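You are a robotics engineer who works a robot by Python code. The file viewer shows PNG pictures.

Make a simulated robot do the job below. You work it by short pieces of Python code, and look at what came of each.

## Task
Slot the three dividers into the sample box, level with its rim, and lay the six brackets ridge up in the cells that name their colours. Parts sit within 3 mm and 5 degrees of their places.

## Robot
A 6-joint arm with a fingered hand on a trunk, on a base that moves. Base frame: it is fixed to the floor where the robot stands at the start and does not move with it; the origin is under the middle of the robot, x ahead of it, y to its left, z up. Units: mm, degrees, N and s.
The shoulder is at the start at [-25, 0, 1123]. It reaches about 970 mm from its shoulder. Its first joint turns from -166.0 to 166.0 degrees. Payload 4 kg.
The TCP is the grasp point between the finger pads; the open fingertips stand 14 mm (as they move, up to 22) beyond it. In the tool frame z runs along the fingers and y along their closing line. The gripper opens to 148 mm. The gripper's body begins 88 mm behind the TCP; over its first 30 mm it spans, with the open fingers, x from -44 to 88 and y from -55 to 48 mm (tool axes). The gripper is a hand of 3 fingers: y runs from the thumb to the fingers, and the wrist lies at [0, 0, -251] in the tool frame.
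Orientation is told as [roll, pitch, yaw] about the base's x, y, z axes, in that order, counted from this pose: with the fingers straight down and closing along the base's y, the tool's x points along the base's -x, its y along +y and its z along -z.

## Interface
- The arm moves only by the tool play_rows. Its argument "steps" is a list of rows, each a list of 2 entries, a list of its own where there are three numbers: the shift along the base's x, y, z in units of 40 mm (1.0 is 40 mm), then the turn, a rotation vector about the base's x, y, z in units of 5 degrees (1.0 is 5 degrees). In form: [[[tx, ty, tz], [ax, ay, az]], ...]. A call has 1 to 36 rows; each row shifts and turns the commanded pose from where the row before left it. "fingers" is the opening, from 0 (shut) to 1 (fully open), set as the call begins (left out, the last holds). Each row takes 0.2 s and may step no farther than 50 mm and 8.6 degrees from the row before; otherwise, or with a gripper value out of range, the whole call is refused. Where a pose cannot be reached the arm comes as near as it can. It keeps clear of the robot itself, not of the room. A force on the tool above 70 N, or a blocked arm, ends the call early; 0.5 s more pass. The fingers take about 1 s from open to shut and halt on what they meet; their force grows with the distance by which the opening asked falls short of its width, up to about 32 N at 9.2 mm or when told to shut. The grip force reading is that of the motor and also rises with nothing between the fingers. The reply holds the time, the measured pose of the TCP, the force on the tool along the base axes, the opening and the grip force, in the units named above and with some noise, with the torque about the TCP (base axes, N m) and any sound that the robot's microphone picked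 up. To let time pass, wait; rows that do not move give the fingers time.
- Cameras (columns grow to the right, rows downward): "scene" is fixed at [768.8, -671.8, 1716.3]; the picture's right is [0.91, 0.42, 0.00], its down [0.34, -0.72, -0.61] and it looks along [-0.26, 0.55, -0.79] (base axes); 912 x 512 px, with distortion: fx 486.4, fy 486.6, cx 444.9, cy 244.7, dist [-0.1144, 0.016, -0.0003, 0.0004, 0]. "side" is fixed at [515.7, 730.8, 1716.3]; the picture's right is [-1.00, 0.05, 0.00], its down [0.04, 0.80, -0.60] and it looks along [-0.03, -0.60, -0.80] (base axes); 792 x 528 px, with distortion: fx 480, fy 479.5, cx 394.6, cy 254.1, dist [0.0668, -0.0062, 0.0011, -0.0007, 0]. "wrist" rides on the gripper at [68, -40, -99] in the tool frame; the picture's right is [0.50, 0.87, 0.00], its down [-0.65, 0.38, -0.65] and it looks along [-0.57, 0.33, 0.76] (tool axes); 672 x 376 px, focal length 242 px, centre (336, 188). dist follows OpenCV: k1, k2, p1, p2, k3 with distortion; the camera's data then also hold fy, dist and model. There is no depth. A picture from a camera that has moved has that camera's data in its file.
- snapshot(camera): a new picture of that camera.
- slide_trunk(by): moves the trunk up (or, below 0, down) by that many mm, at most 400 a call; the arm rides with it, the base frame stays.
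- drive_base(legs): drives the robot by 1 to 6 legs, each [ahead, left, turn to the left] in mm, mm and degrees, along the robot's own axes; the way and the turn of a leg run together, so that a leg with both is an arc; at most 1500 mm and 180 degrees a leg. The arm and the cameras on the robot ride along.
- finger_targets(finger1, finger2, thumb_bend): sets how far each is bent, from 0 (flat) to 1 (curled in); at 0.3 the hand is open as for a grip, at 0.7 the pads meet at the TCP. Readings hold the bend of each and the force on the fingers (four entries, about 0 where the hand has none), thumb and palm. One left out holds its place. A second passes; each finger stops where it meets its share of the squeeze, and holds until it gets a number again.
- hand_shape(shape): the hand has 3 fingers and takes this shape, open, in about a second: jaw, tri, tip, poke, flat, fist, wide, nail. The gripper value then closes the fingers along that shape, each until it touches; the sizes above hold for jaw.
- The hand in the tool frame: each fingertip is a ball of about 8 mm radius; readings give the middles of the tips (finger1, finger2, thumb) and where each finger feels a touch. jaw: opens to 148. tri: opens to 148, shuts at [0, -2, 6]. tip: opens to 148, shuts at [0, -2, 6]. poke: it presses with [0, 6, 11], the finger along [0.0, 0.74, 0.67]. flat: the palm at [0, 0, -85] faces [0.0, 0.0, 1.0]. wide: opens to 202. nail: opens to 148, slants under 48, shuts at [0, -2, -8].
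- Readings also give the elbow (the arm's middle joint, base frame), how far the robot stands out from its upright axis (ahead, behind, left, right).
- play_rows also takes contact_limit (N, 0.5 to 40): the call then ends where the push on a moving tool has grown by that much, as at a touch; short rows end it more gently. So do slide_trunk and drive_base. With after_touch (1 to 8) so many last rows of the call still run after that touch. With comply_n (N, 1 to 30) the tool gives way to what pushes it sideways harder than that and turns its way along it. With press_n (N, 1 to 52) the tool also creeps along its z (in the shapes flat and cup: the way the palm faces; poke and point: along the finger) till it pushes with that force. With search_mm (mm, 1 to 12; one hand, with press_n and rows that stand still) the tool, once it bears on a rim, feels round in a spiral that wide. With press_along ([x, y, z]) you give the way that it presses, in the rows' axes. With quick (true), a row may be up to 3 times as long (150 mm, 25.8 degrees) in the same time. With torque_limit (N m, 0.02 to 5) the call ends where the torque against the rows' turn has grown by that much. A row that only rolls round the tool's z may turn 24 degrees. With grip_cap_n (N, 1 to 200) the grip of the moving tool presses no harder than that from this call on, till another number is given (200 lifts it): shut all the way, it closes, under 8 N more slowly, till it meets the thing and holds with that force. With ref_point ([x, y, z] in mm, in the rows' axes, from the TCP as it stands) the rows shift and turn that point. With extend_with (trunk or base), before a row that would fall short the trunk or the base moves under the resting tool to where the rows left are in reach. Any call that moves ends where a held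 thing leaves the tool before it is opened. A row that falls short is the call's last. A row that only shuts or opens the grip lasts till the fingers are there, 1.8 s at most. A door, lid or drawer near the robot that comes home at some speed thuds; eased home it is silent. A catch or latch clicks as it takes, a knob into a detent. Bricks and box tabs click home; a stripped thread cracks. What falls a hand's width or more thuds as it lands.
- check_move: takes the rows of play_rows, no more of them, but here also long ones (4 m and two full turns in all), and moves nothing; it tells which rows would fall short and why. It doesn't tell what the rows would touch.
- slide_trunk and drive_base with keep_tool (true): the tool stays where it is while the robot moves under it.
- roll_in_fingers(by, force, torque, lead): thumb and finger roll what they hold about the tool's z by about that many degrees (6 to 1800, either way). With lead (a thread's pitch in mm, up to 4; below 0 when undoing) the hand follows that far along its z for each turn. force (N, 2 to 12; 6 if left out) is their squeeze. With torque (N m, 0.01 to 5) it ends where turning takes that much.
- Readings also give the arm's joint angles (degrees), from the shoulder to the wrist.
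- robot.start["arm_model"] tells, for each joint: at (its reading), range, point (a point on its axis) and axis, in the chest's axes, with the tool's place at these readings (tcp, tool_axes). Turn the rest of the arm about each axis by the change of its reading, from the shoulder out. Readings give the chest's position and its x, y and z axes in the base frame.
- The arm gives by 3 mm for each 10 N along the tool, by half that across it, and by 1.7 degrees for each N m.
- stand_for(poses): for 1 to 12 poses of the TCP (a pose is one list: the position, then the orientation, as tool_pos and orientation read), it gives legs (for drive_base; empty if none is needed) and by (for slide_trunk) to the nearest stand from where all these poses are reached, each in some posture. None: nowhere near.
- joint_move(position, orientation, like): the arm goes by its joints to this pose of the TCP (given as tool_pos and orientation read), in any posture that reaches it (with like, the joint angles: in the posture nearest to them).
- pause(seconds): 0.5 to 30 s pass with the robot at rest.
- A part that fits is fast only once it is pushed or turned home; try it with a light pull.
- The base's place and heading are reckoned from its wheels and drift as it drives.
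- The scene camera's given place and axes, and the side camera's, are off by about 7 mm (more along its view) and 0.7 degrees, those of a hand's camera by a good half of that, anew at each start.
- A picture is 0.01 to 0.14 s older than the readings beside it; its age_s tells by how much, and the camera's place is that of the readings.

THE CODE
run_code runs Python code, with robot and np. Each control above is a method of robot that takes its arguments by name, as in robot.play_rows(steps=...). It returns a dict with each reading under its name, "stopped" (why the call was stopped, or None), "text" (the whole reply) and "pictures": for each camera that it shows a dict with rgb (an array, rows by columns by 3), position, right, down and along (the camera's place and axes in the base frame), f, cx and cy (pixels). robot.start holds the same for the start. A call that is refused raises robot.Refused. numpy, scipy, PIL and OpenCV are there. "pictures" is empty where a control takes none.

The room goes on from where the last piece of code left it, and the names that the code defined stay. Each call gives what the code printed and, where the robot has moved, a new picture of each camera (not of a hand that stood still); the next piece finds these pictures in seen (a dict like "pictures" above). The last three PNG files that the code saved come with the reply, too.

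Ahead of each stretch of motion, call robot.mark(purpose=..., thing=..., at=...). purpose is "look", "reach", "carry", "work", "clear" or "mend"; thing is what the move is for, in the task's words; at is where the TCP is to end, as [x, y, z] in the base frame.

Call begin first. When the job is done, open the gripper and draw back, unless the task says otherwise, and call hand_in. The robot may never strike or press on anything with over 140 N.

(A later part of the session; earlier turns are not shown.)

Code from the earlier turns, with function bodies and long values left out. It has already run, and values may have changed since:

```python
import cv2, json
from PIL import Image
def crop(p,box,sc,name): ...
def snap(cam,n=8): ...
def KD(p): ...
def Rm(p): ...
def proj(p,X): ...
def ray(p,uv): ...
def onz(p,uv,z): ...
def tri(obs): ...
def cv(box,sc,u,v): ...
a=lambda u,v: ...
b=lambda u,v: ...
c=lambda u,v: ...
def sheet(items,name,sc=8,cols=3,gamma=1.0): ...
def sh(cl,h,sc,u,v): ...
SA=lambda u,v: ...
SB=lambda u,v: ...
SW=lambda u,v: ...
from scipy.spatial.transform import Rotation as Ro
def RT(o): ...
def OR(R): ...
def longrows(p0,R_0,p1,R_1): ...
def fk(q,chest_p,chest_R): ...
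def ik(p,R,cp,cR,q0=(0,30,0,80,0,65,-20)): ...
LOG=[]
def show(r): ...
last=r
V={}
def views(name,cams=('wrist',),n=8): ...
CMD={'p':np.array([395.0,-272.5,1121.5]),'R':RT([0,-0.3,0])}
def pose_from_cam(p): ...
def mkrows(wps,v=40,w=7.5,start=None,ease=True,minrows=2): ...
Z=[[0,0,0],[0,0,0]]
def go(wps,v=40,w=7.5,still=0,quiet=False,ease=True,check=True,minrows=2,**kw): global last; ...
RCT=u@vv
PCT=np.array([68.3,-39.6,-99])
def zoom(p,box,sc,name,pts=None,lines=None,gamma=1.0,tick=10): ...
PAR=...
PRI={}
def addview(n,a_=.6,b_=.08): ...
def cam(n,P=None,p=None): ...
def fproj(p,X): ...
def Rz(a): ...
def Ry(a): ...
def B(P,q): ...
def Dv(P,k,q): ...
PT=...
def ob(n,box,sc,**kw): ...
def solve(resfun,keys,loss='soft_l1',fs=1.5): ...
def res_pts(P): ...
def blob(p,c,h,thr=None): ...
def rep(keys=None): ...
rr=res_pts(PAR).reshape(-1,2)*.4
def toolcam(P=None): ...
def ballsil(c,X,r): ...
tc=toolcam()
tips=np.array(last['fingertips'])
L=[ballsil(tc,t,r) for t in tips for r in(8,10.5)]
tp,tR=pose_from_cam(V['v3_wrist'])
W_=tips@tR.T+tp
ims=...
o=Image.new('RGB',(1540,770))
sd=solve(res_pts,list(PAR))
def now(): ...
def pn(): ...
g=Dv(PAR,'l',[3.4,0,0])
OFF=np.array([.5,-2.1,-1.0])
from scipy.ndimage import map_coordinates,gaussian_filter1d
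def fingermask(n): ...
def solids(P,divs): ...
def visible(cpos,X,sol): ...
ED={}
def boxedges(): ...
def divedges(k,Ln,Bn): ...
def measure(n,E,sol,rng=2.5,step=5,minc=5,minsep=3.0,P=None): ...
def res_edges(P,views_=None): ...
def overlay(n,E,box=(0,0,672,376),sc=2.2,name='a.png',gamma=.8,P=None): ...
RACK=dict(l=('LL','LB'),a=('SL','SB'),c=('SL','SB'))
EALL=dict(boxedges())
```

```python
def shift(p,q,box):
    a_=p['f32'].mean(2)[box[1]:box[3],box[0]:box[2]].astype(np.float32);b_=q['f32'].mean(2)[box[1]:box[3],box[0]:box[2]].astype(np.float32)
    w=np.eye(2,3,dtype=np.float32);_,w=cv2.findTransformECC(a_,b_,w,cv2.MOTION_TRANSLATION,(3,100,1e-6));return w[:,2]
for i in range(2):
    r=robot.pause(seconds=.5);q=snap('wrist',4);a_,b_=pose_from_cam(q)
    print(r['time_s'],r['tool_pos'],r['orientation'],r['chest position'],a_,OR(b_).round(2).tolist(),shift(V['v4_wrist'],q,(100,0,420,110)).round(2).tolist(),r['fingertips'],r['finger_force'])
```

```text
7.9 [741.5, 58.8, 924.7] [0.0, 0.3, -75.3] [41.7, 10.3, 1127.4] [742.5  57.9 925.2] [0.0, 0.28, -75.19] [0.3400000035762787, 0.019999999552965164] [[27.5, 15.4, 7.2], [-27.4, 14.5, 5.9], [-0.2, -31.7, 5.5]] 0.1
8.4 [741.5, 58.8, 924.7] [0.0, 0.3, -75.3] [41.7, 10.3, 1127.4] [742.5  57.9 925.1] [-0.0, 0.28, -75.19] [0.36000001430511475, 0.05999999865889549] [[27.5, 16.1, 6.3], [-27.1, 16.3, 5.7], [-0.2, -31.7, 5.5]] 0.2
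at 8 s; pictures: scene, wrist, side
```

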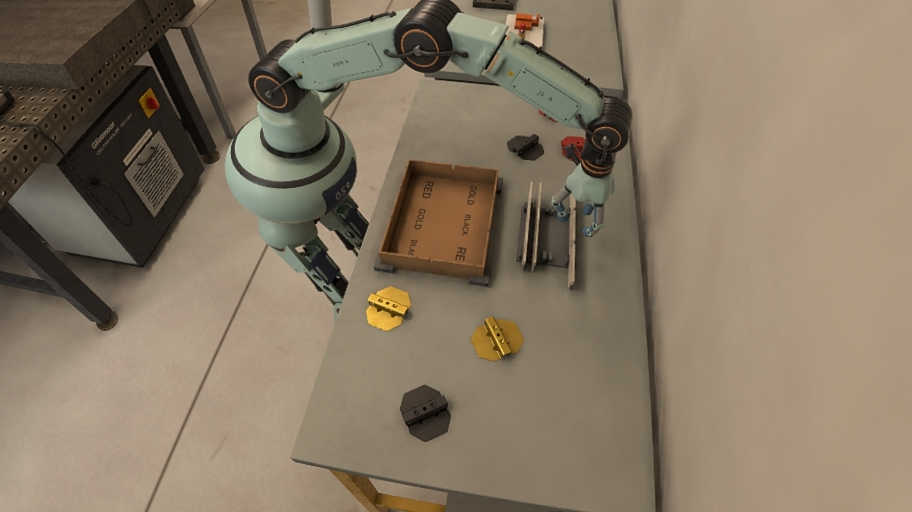

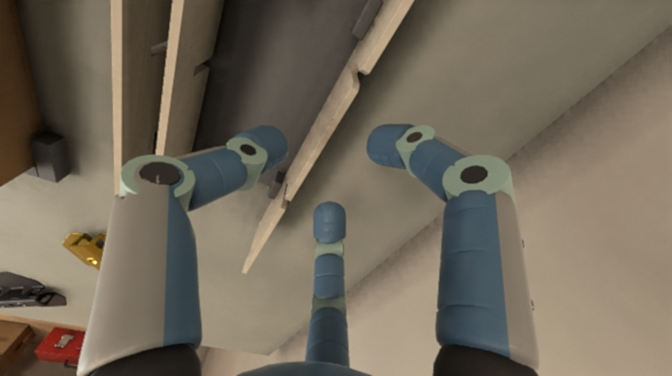

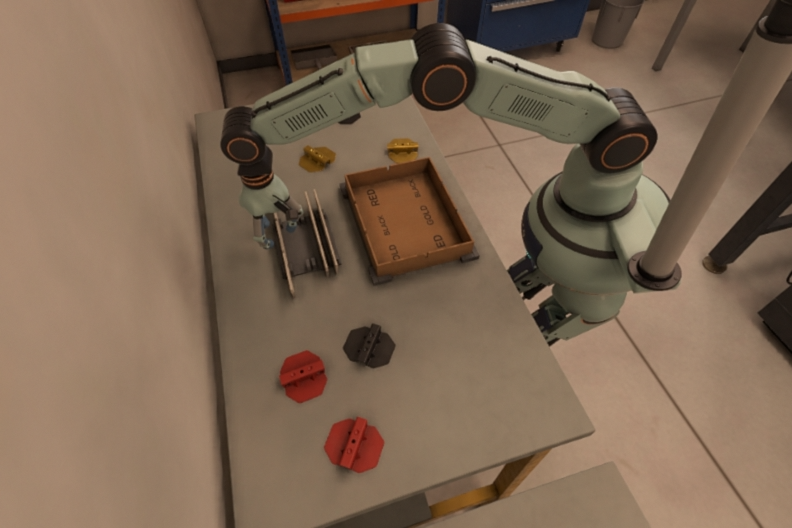

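```python
PAR.update(lpitch=95.,lmouth=10.)
for sn,s in(('R',-1),('L',1)):
    for j,s2 in((1,-1),(2,1)):
        PT[f'ls{sn}{j}']=lambda P,s=s,s2=s2:Dv(P,'l',[P['dt']/2,s*P['pitch']/2+s2*P['lmouth']/2,0])
del PAR['lpitch']
ob('v4_wrist',(220,0),4.5,lRf=(117,1234),lRn=(97,1226),lsR1=(295,942),lsR2=(315,906),lsL1=(622,412),lsL2=(668,333))
ob('v3_wrist',(270,70),7,lsR1=(843,935),lsR2=(900,908))
sd=solve(res_pts,list(PAR));rep()
WV=['v1_wrist','v2_wrist','v3_wrist','v4_wrist','s0_wrist']
for it in range(2):
    sol=solids(PAR,RACK)
    for n in WV:
        E=EALL if n in('v3_wrist','v4_wrist') else {k:f for k,f in EALL.items() if (k[0]=='B' and 'o' in k) or k[1:3]=='t1'}
        ED[n]=measure(n,E,sol,rng=2.5 if it==0 else 1.5)
    sd=solve(lambda P:np.r_[res_pts(P),res_edges(P)],list(PAR))
rep();print({k:round(PAR[k],2) for k in PAR if '_' in k})
print(np.sqrt((res_edges(PAR)**2).mean()),np.sqrt((res_pts(PAR)**2).mean()))
overlay('v4_wrist',EALL,name='a.png');overlay('v3_wrist',EALL,name='b.png');overlay('v2_wrist',EALL,name='c.png')
```

```text
bx=454.19(1.02) by=-19.15(0.80) byaw=14.69(0.15) bz=900.56(1.30) L=285.68(0.91) W=218.54(0.61) t=4.57(0.28) H=46.33(1.21) pitch=94.50(0.50) mouth=9.89(0.31) lx=734.88(0.86) ly=54.95(0.97) lyaw=14.69(0.17) lz=900.86(1.35) llean=-0.06(0.69) LL=298.58(0.95) LB=277.46(0.97) dH=48.07(0.53) dt=4.12(0.21) eH=12.96(0.32) ax=637.72(0.87) ay=29.42(0.83) ayaw=14.77(0.17) alean=-0.14(0.48) cx=658.10(0.87) cy=35.57(0.86) cyaw=14.66(0.18) clean=-1.52(1.36) SL=232.22(0.74) SB=211.33(0.74) scene0=-4.91(4.16) scene1=-0.22(3.85) scene2=4.56(2.86) scene3=0.14(0.20) scene4=-0.03(0.22) scene5=-0.78(0.17) side0=-1.38(4.38) side1=-4.31(4.49) side2=-3.76(3.42) side3=0.03(0.23) side4=-0.07(0.22) side5=0.36(0.19) wrist0=3.99(0.40) wrist1=-1.50(0.98) wrist2=0.41(0.96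) wrist3=-0.31(0.12) wrist4=0.04(0.10) wrist5=-0.44(0.14) lmouth=9.20(0.24)
bx=453.53(1.10) by=-18.78(0.72) byaw=14.61(0.15) bz=899.81(1.33) L=287.00(0.81) W=219.59(0.59) t=4.37(0.09) H=46.50(1.09) pitch=94.48(0.41) mouth=9.92(0.32) lx=734.85(0.92) ly=55.36(0.99) lyaw=14.60(0.16) lz=901.13(1.33) llean=-0.78(0.60) LL=298.96(0.93) LB=278.08(0.93) dH=48.60(0.48) dt=4.20(0.05) eH=13.10(0.26) ax=637.44(0.93) ay=29.89(0.82) ayaw=14.62(0.15) alean=-0.76(0.36) cx=657.80(0.92) cy=35.99(0.86) cyaw=14.57(0.16) clean=-3.59(1.06) SL=232.38(0.69) SB=211.71(0.70) scene0=-8.15(4.26) scene1=-0.66(3.86) scene2=2.56(2.91) scene3=0.16(0.20) scene4=-0.18(0.23) scene5=-0.73(0.16) side0=-0.84(4.39) side1=-3.94(4.38) side2=-6.45(3.47) side3=0.06(0.23) side4=-0.06(0.22) side5=0.23(0.20) wrist0=4.03(0.40) wrist1=-1.98(1.12) wrist2=0.12(1.01) wrist3=-0.26(0.07) wrist4=0.01(0.10) wrist5=-0.51(0.13) lmouth=9.20(0.24)
{'s0_wrist_0': np.float64(-7.73), 's0_wrist_1': np.float64(-0.19), 's0_wrist_2': np.float64(2.9), 's0_wrist_3': np.float64(-0.04), 's0_wrist_4': np.float64(-0.07), 's0_wrist_5': np.float64(-0.14), 'v1_wrist_0': np.float64(1.01), 'v1_wrist_1': np.float64(0.6), 'v1_wrist_2': np.float64(-0.33), 'v1_wrist_3': np.float64(0.03), 'v1_wrist_4': np.float64(0.05), 'v1_wrist_5': np.float64(0.09), 'v2_wrist_0': np.float64(-0.65), 'v2_wrist_1': np.float64(-0.81), 'v2_wrist_2': np.float64(-0.56), 'v2_wrist_3': np.float64(-0.02), 'v2_wrist_4': np.float64(0.05), 'v2_wrist_5': np.float64(-0.01), 'v3_wrist_0': np.float64(-0.38), 'v3_wrist_1': np.float64(-0.65), 'v3_wrist_2': np.float64(0.45), 'v3_wrist_3': np.float64(-0.05), 'v3_wrist_4': np.float64(-0.09), 'v3_wrist_5': np.float64(-0.04), 'v4_wrist_0': np.float64(0.45), 'v4_wrist_1': np.float64(0.91), 'v4_wrist_2': np.float64(0.25), 'v4_wrist_3': np.float64(0.02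), 'v4_wrist_4': np.float64(0.02), 'v4_wrist_5': np.float64(-0.01)}
0.49925943161592695 0.9918216110525885
at 8 s; pictures: a.png, b.png, c.png
```

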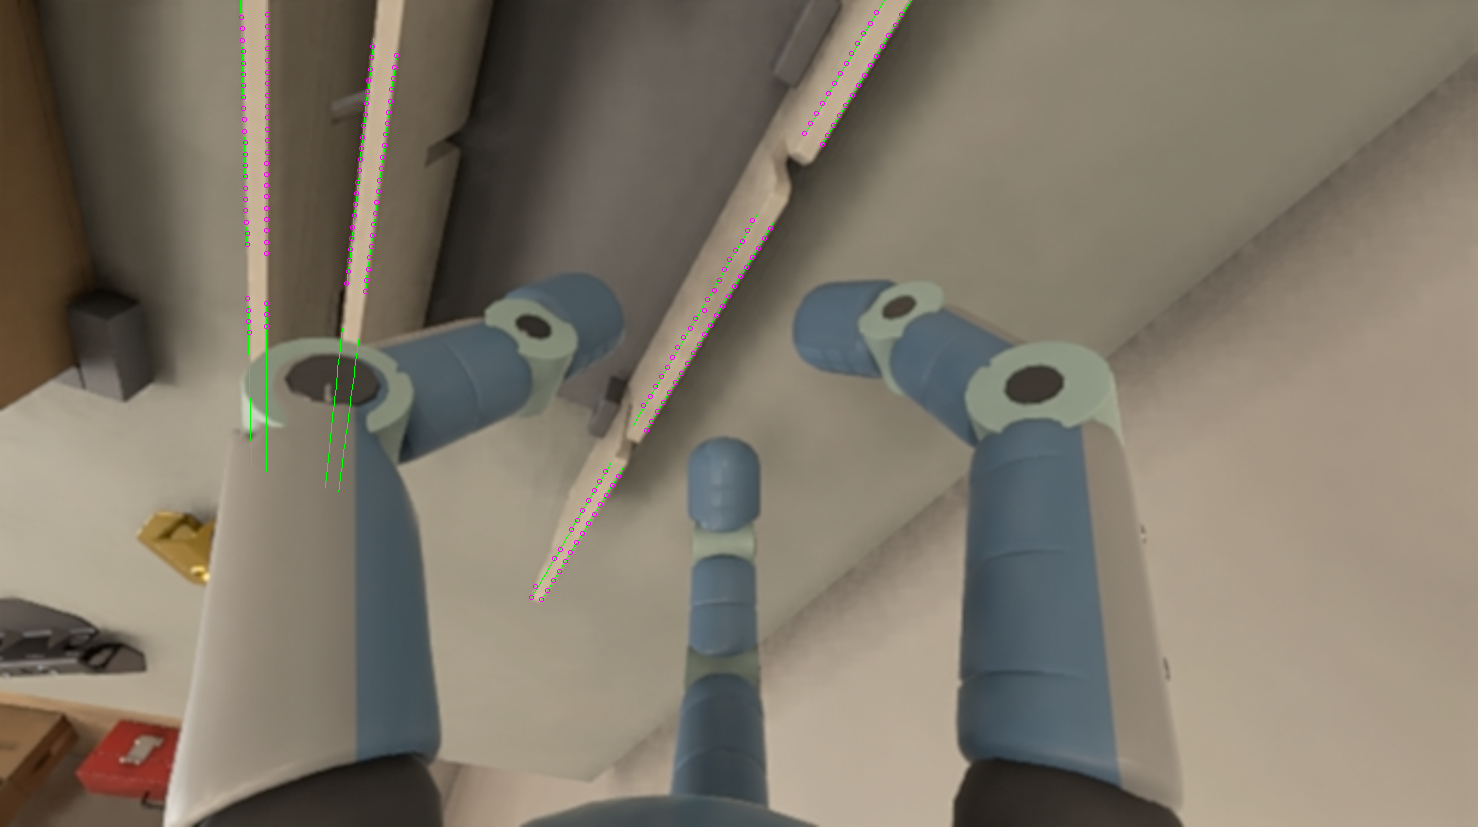

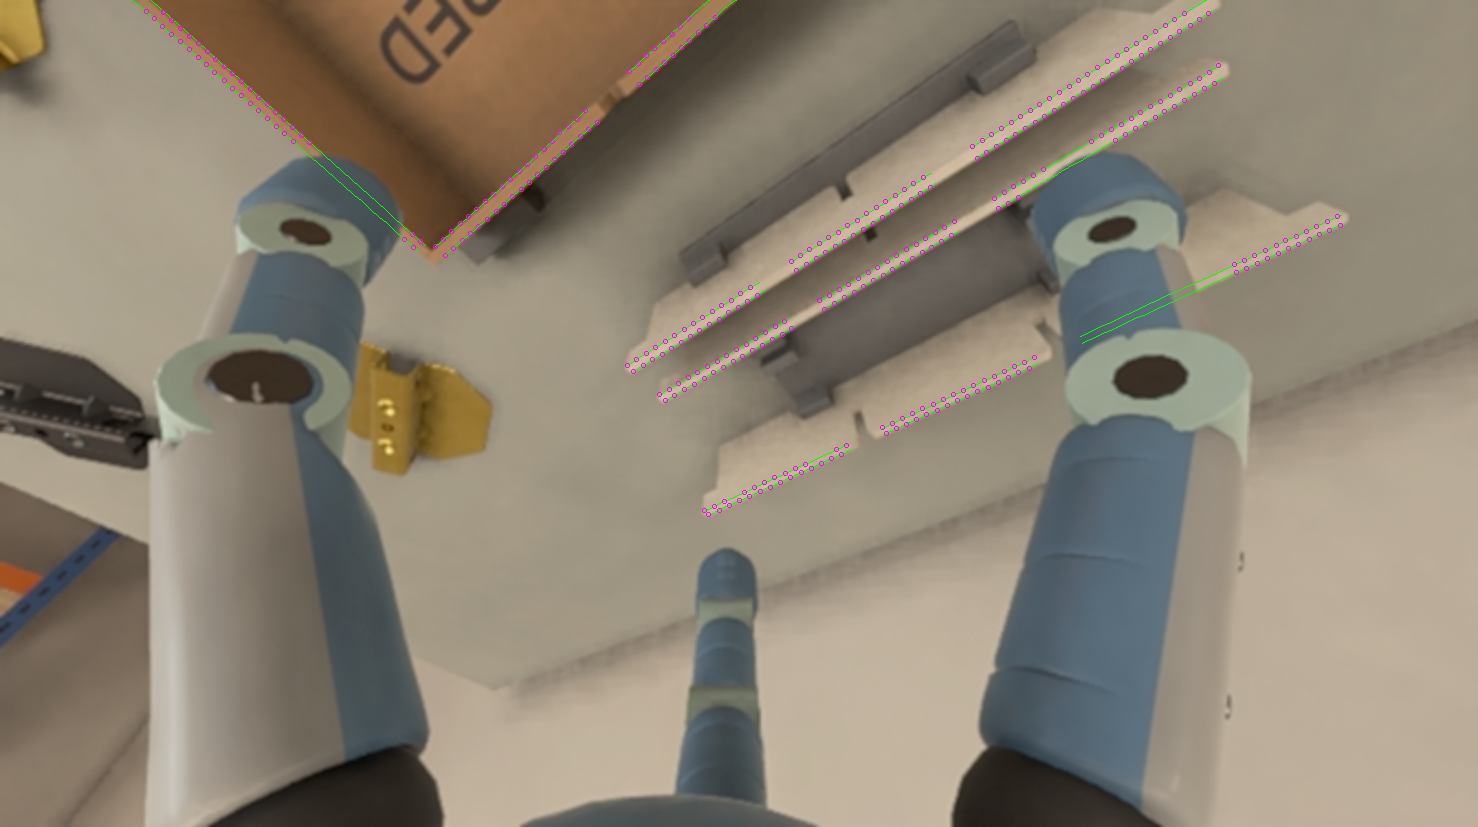

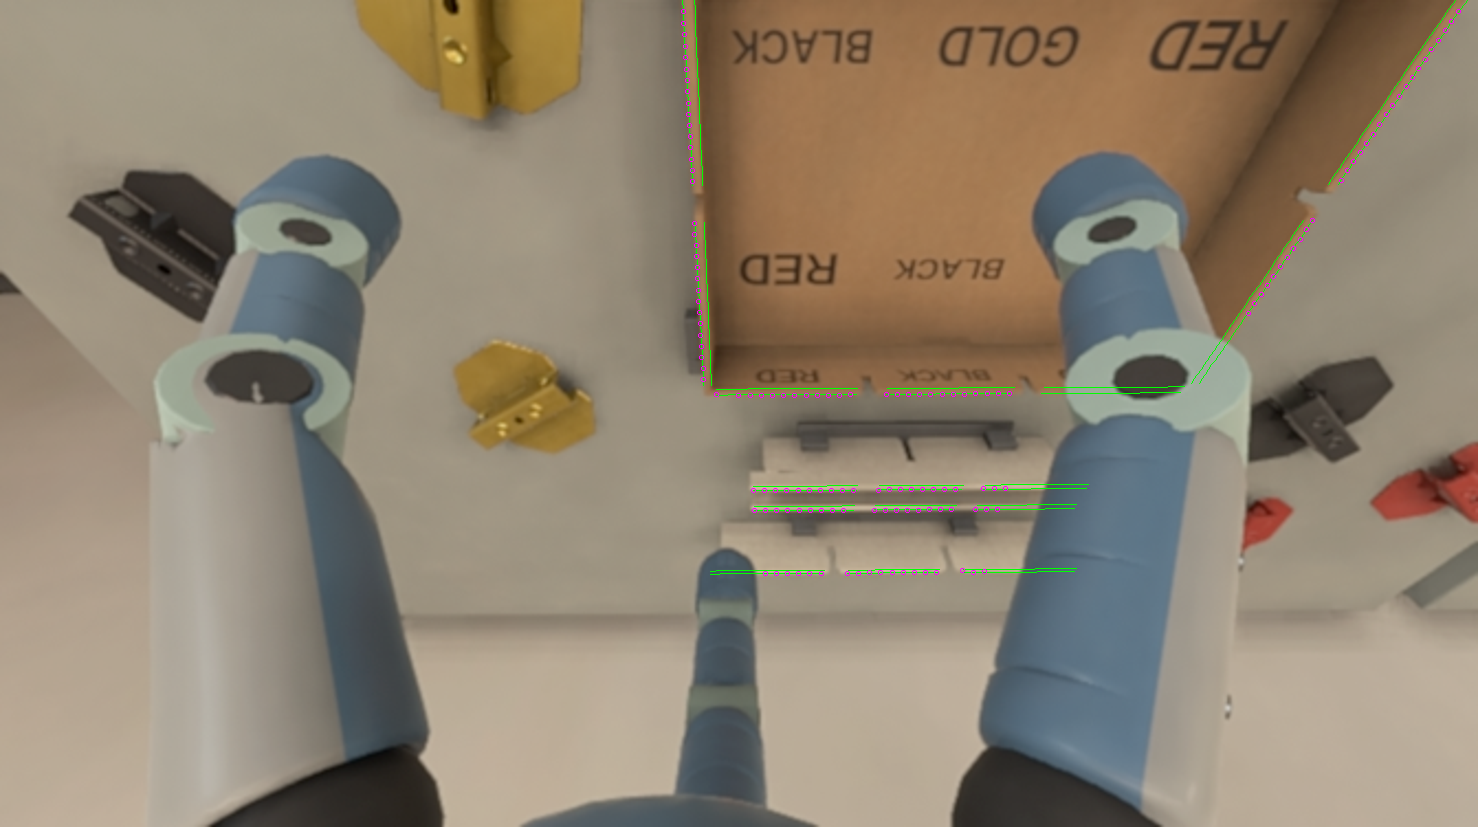

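```python
def rel(dp=(0,0,0),dr=(0,0,0)): return (CMD['p']+np.array(dp,float),Ro.from_rotvec(dr,degrees=True).as_matrix()@CMD['R'])
def hold(n=3,**kw):
    global last
    r=robot.play_rows(steps=[Z]*n,**kw);last=r;LOG.append(r['text']);show(r);return r
robot.mark(purpose='reach',thing='long divider',at=[738,56,891])
go([rel((-4.3,-2.4,-12),(0,-.15,-.2)),rel((-4.3,-2.4,-34),(0,-.15,-.2))],v=15,still=1);pn()
hold(4,fingers=0,grip_cap_n=20);pn()
views('v5',('wrist','scene','side'))
zoom(V['v5_wrist'],(0,0,672,376),2.2,'a.png')
```

```text
{'time_s': 9.7, 'stopped': None, 'tool_pos': [736.3, 59.8, 890.3], 'orientation': [0.0, 0.3, -75.3], 'contact_force': [-0.1, -0.1, -0.2], 'ft_torque': [0.02, 0.03, 0.0], 'grip_width': 46.2, 'finger_force': 0.1, 'finger forces': [0.0, 0.0, 0.1, 0.1, 0.1, 0.1], 'fingertips': [[27.5, 16.1, 6.3], [-27.1, 16.3, 5.7], [-0.2, -31.7, 5.5]], 'joint angles': [-4.1, 53.3, 0.0, 57.2, -0.2, 62.0, -10.6], 'robot x, y, heading': [96.4, 9.5, 0.0], 'chest position': [41.7, 10.3, 1127.4]}
  extra {"joints allow a turn about the tool's z of": [180.0, -160.0]}
  cmd [734.6  58.  892. ] [  0.1  -0.  -75.5]
now [736.8  59.8 890.9] [-0.0, 0.37, -75.22] cmd [734.6  58.  892. ] [0.15, -0.04, -75.54]
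{'time_s': 12.2, 'stopped': None, 'tool_pos': [736.3, 59.7, 890.6], 'orientation': [-0.1, 0.4, -75.2], 'contact_force': [-0.4, -0.5, -0.1], 'ft_torque': [0.0, 0.0, 0.01], 'grip_width': 3.0, 'finger_force': 19.8, 'finger forces': [0.0, 19.7, 0.0, 0.0, 20.2, 0.0], 'fingertips': [[5.5, 4.9, 4.6], [-5.3, 4.5, 5.1], [-0.1, -9.2, 6.0]], 'joint angles': [-4.0, 53.2, 0.0, 57.2, -0.2, 62.0, -10.6], 'robot x, y, heading': [96.4, 9.5, 0.0], 'chest position': [41.7, 10.3, 1127.4]}
  extra {'mean force': [-0.11, -0.13, -0.02], 'touch': [None, [-2.8, 2.0, 4.6], [-0.1, -4.7, 5.0]], "joints allow a turn about the tool's z of": [180.0, -160.0]}
now [736.9  59.7 891.2] [0.0, 0.38, -75.22] cmd [734.6  58.  892. ] [0.15, -0.04, -75.54]
at 12 s; pictures: scene, wrist, side, a.png
```

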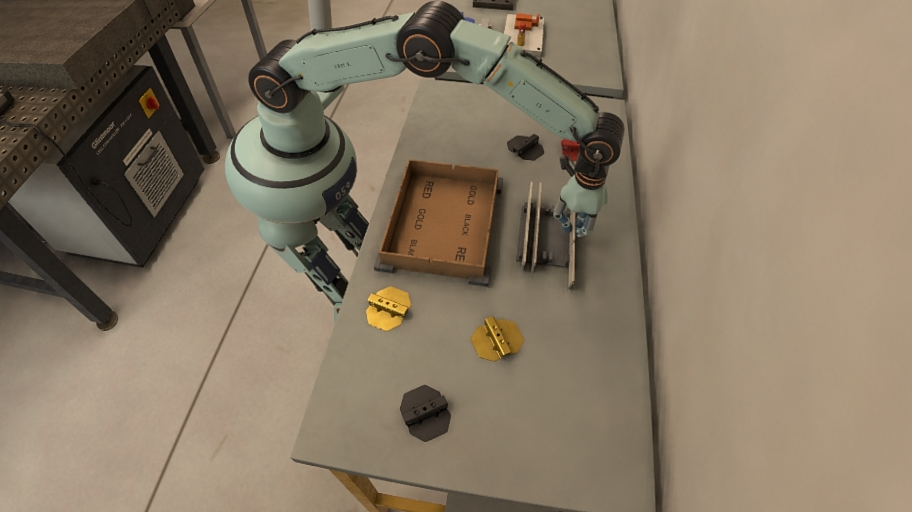

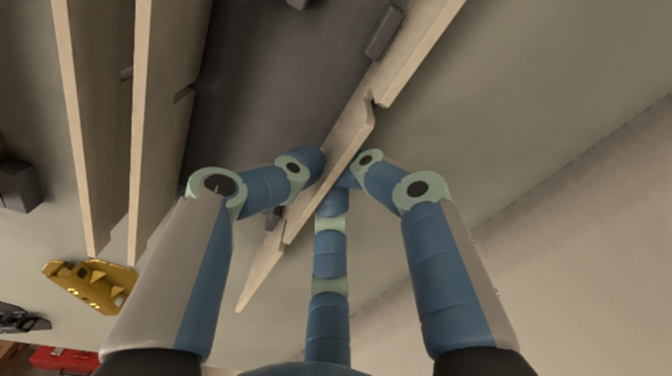

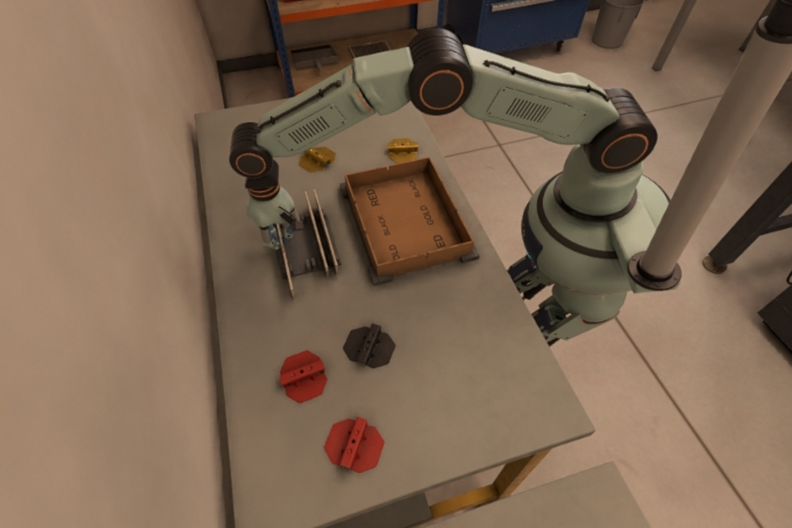

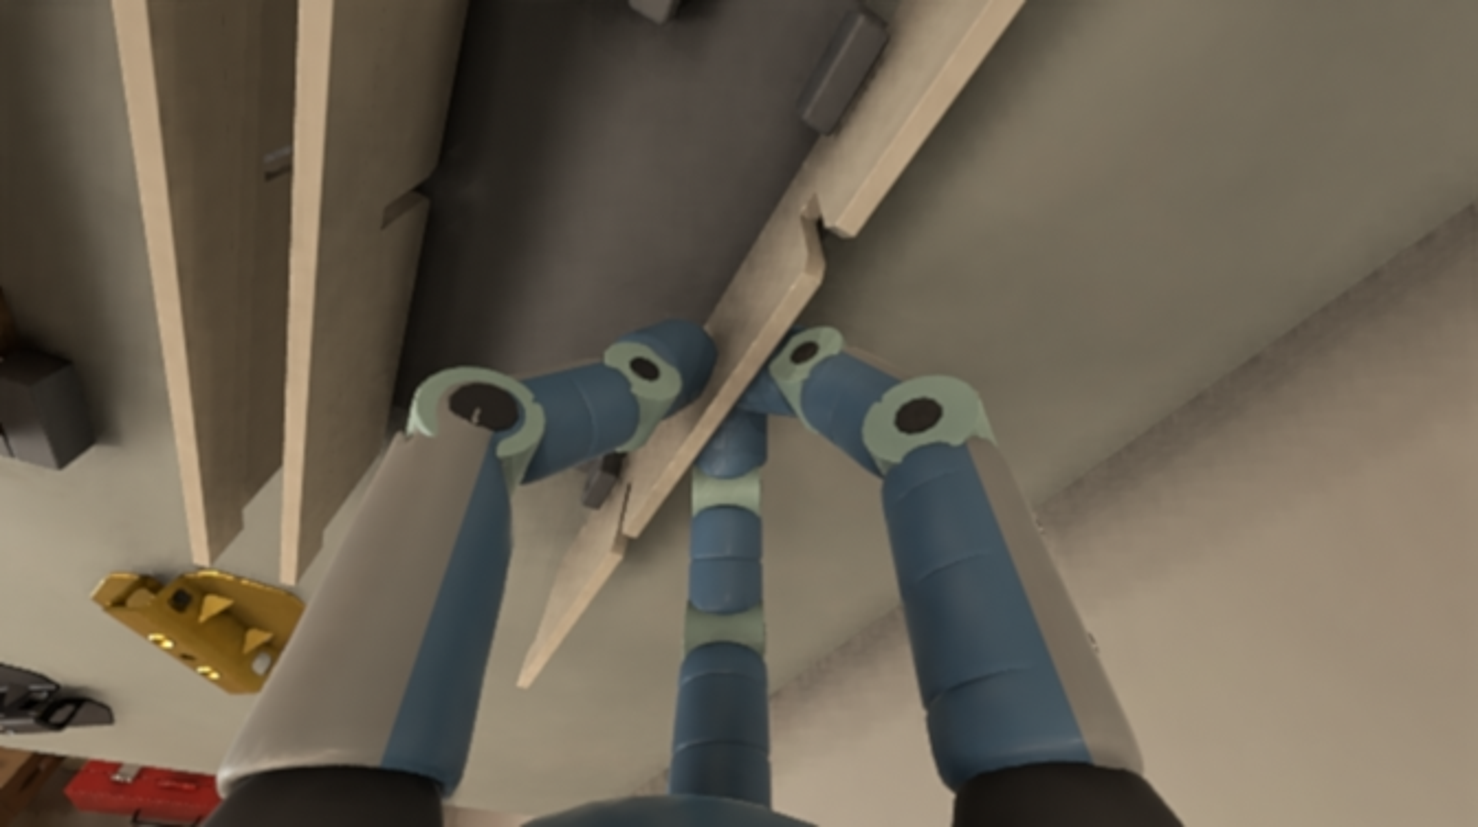

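```python
robot.mark(purpose='carry',thing='long divider',at=[456,-15,889])
go([rel((0,0,30))],v=10,quiet=True,ease=False);print(last['contact_force'],last['finger forces'],last['touch'])
n_=np.array([np.cos(np.radians(14.6)),np.sin(np.radians(14.6)),0]);v_=np.array([-n_[1],n_[0],0])
d=np.array([PAR['bx']-PAR['lx'],PAR['by']-PAR['ly'],0])+np.array([1.5,2.5,0])
base=CMD['p']-[0,0,30]
go([(base+[0,0,62],CMD['R']),(base+d*.12+[0,0,80],CMD['R']),(base+d*.85+[0,0,80],CMD['R']),(base+d+[0,0,60],CMD['R'])],v=28,still=3);pn()
views('v6',('wrist','scene','side'))
zoom(V['v6_wrist'],(0,0,672,376),2.2,'a.png')
```

```text
[-0.2, -0.3, 0.4] [0.1, 0.0, 0.0, 0.1, 19.8, 0.0] [None, None, [0.3, -4.4, 4.9]]
{'time_s': 16.7, 'stopped': None, 'tool_pos': [456.9, -13.9, 951.4], 'orientation': [0.0, 0.5, -75.2], 'contact_force': [-0.6, 0.0, -0.7], 'ft_torque': [0.0, -0.01, 0.01], 'grip_width': 3.1, 'finger_force': 19.9, 'finger forces': [0.0, 0.1, 0.0, 0.0, 19.3, 0.0], 'fingertips': [[5.8, 4.4, 5.7], [-5.3, 4.5, 5.1], [-0.1, -9.2, 6.0]], 'joint angles': [3.9, 11.6, 0.0, 125.9, 1.5, 35.0, -19.8], 'robot x, y, heading': [96.4, 9.5, 0.0], 'chest position': [41.7, 10.2, 1127.4]}
  extra {'mean force': [-0.05, -0.09, -0.2], 'touch': [None, None, [-0.2, -4.6, 4.6]], "joints allow a turn about the tool's z of": [190.0, -150.0]}
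  cmd [454.8 -13.7 952. ] [  0.1  -0.  -75.5]
now [457.6 -13.  952.7] [-0.01, 0.28, -75.28] cmd [454.8 -13.7 952. ] [0.15, -0.04, -75.54]
at 17 s; pictures: scene, wrist, side, a.png
```

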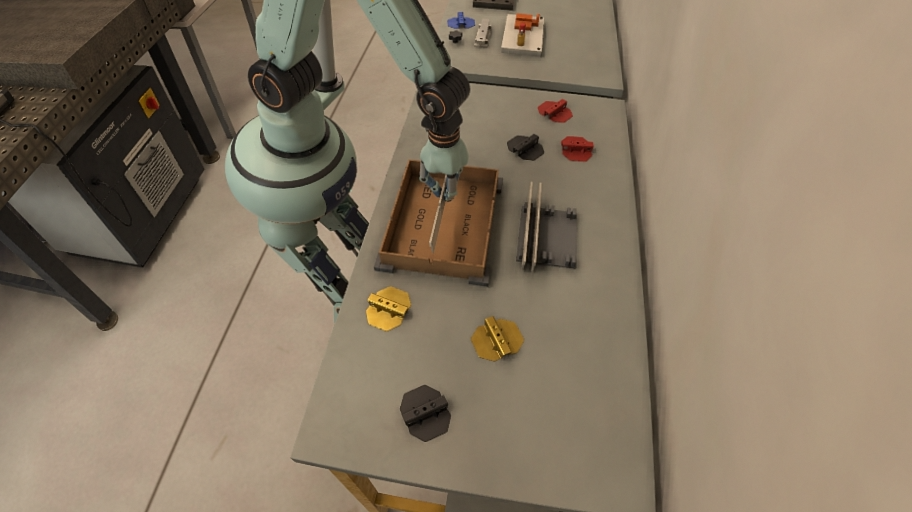

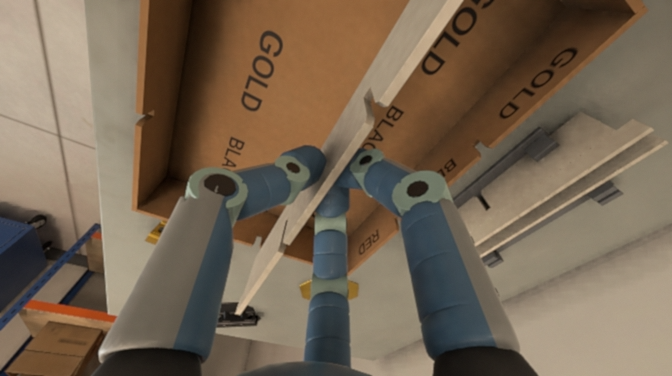

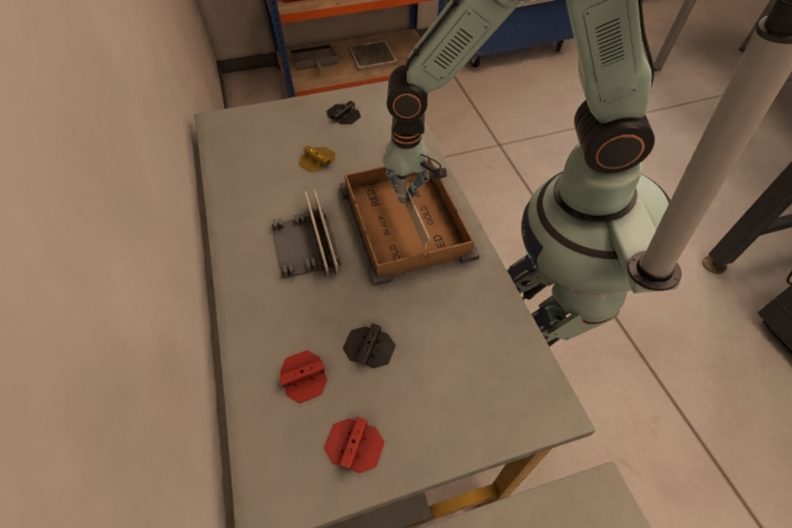

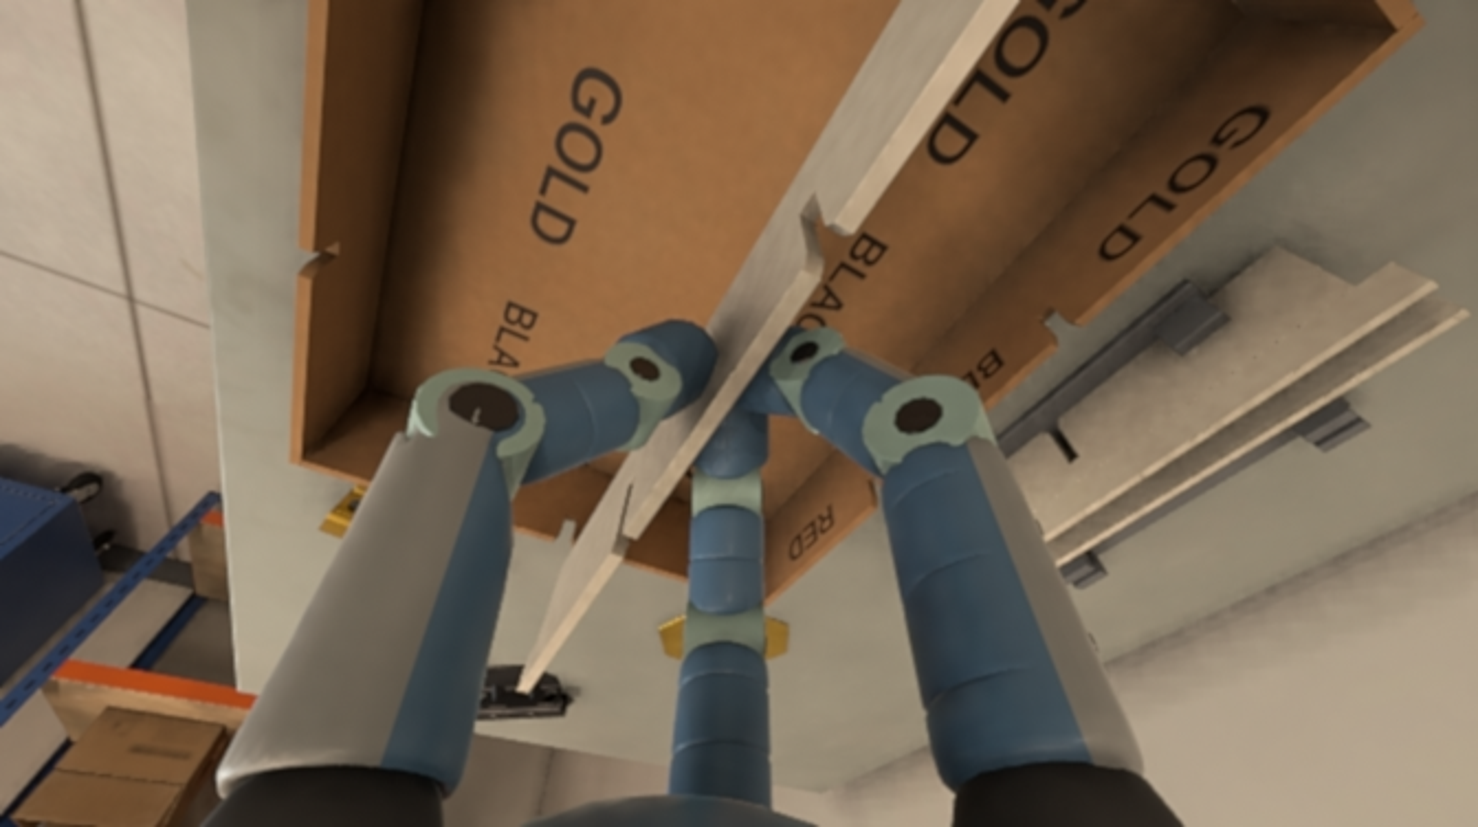

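```python
def Rx(a): a=np.radians(a);return np.array([[1,0,0],[0,np.cos(a),-np.sin(a)],[0,np.sin(a),np.cos(a)]])
def DR(P,k): return Rz(P[k+'yaw'])@Rx(P.get(k+'tilt',0))@Ry(P[k+'lean'])
def Dv(P,k,q): return np.array(q,float)@DR(P,k).T+[P[k+'x'],P[k+'y'],P.get(k+'z',P['lz'])]
def grid(ims,name,cols=None):
    cols=cols or len(ims);w=max(m.width for m in ims);h=max(m.height for m in ims);o=Image.new('RGB',(w*cols,h*((len(ims)+cols-1)//cols)))
    for i,m in enumerate(ims):o.paste(m,((i%cols)*w,(i//cols)*h))
    o.save(name)
grid([zoom(V[n],(225,210,305,325),8,None,gamma=.9) for n in('v5_wrist','v6_wrist')],'a.png')
grid([zoom(V[n],(345,70,415,150),9,None,gamma=.9) for n in('v5_wrist','v6_wrist')],'b.png')
grid([zoom(V['v6_scene'],(400,150,480,280),8,None),zoom(V['v6_side'],(370,145,450,275),8,None)],'c.png')
```

```text
at 17 s; pictures: a.png, b.png, c.png
```

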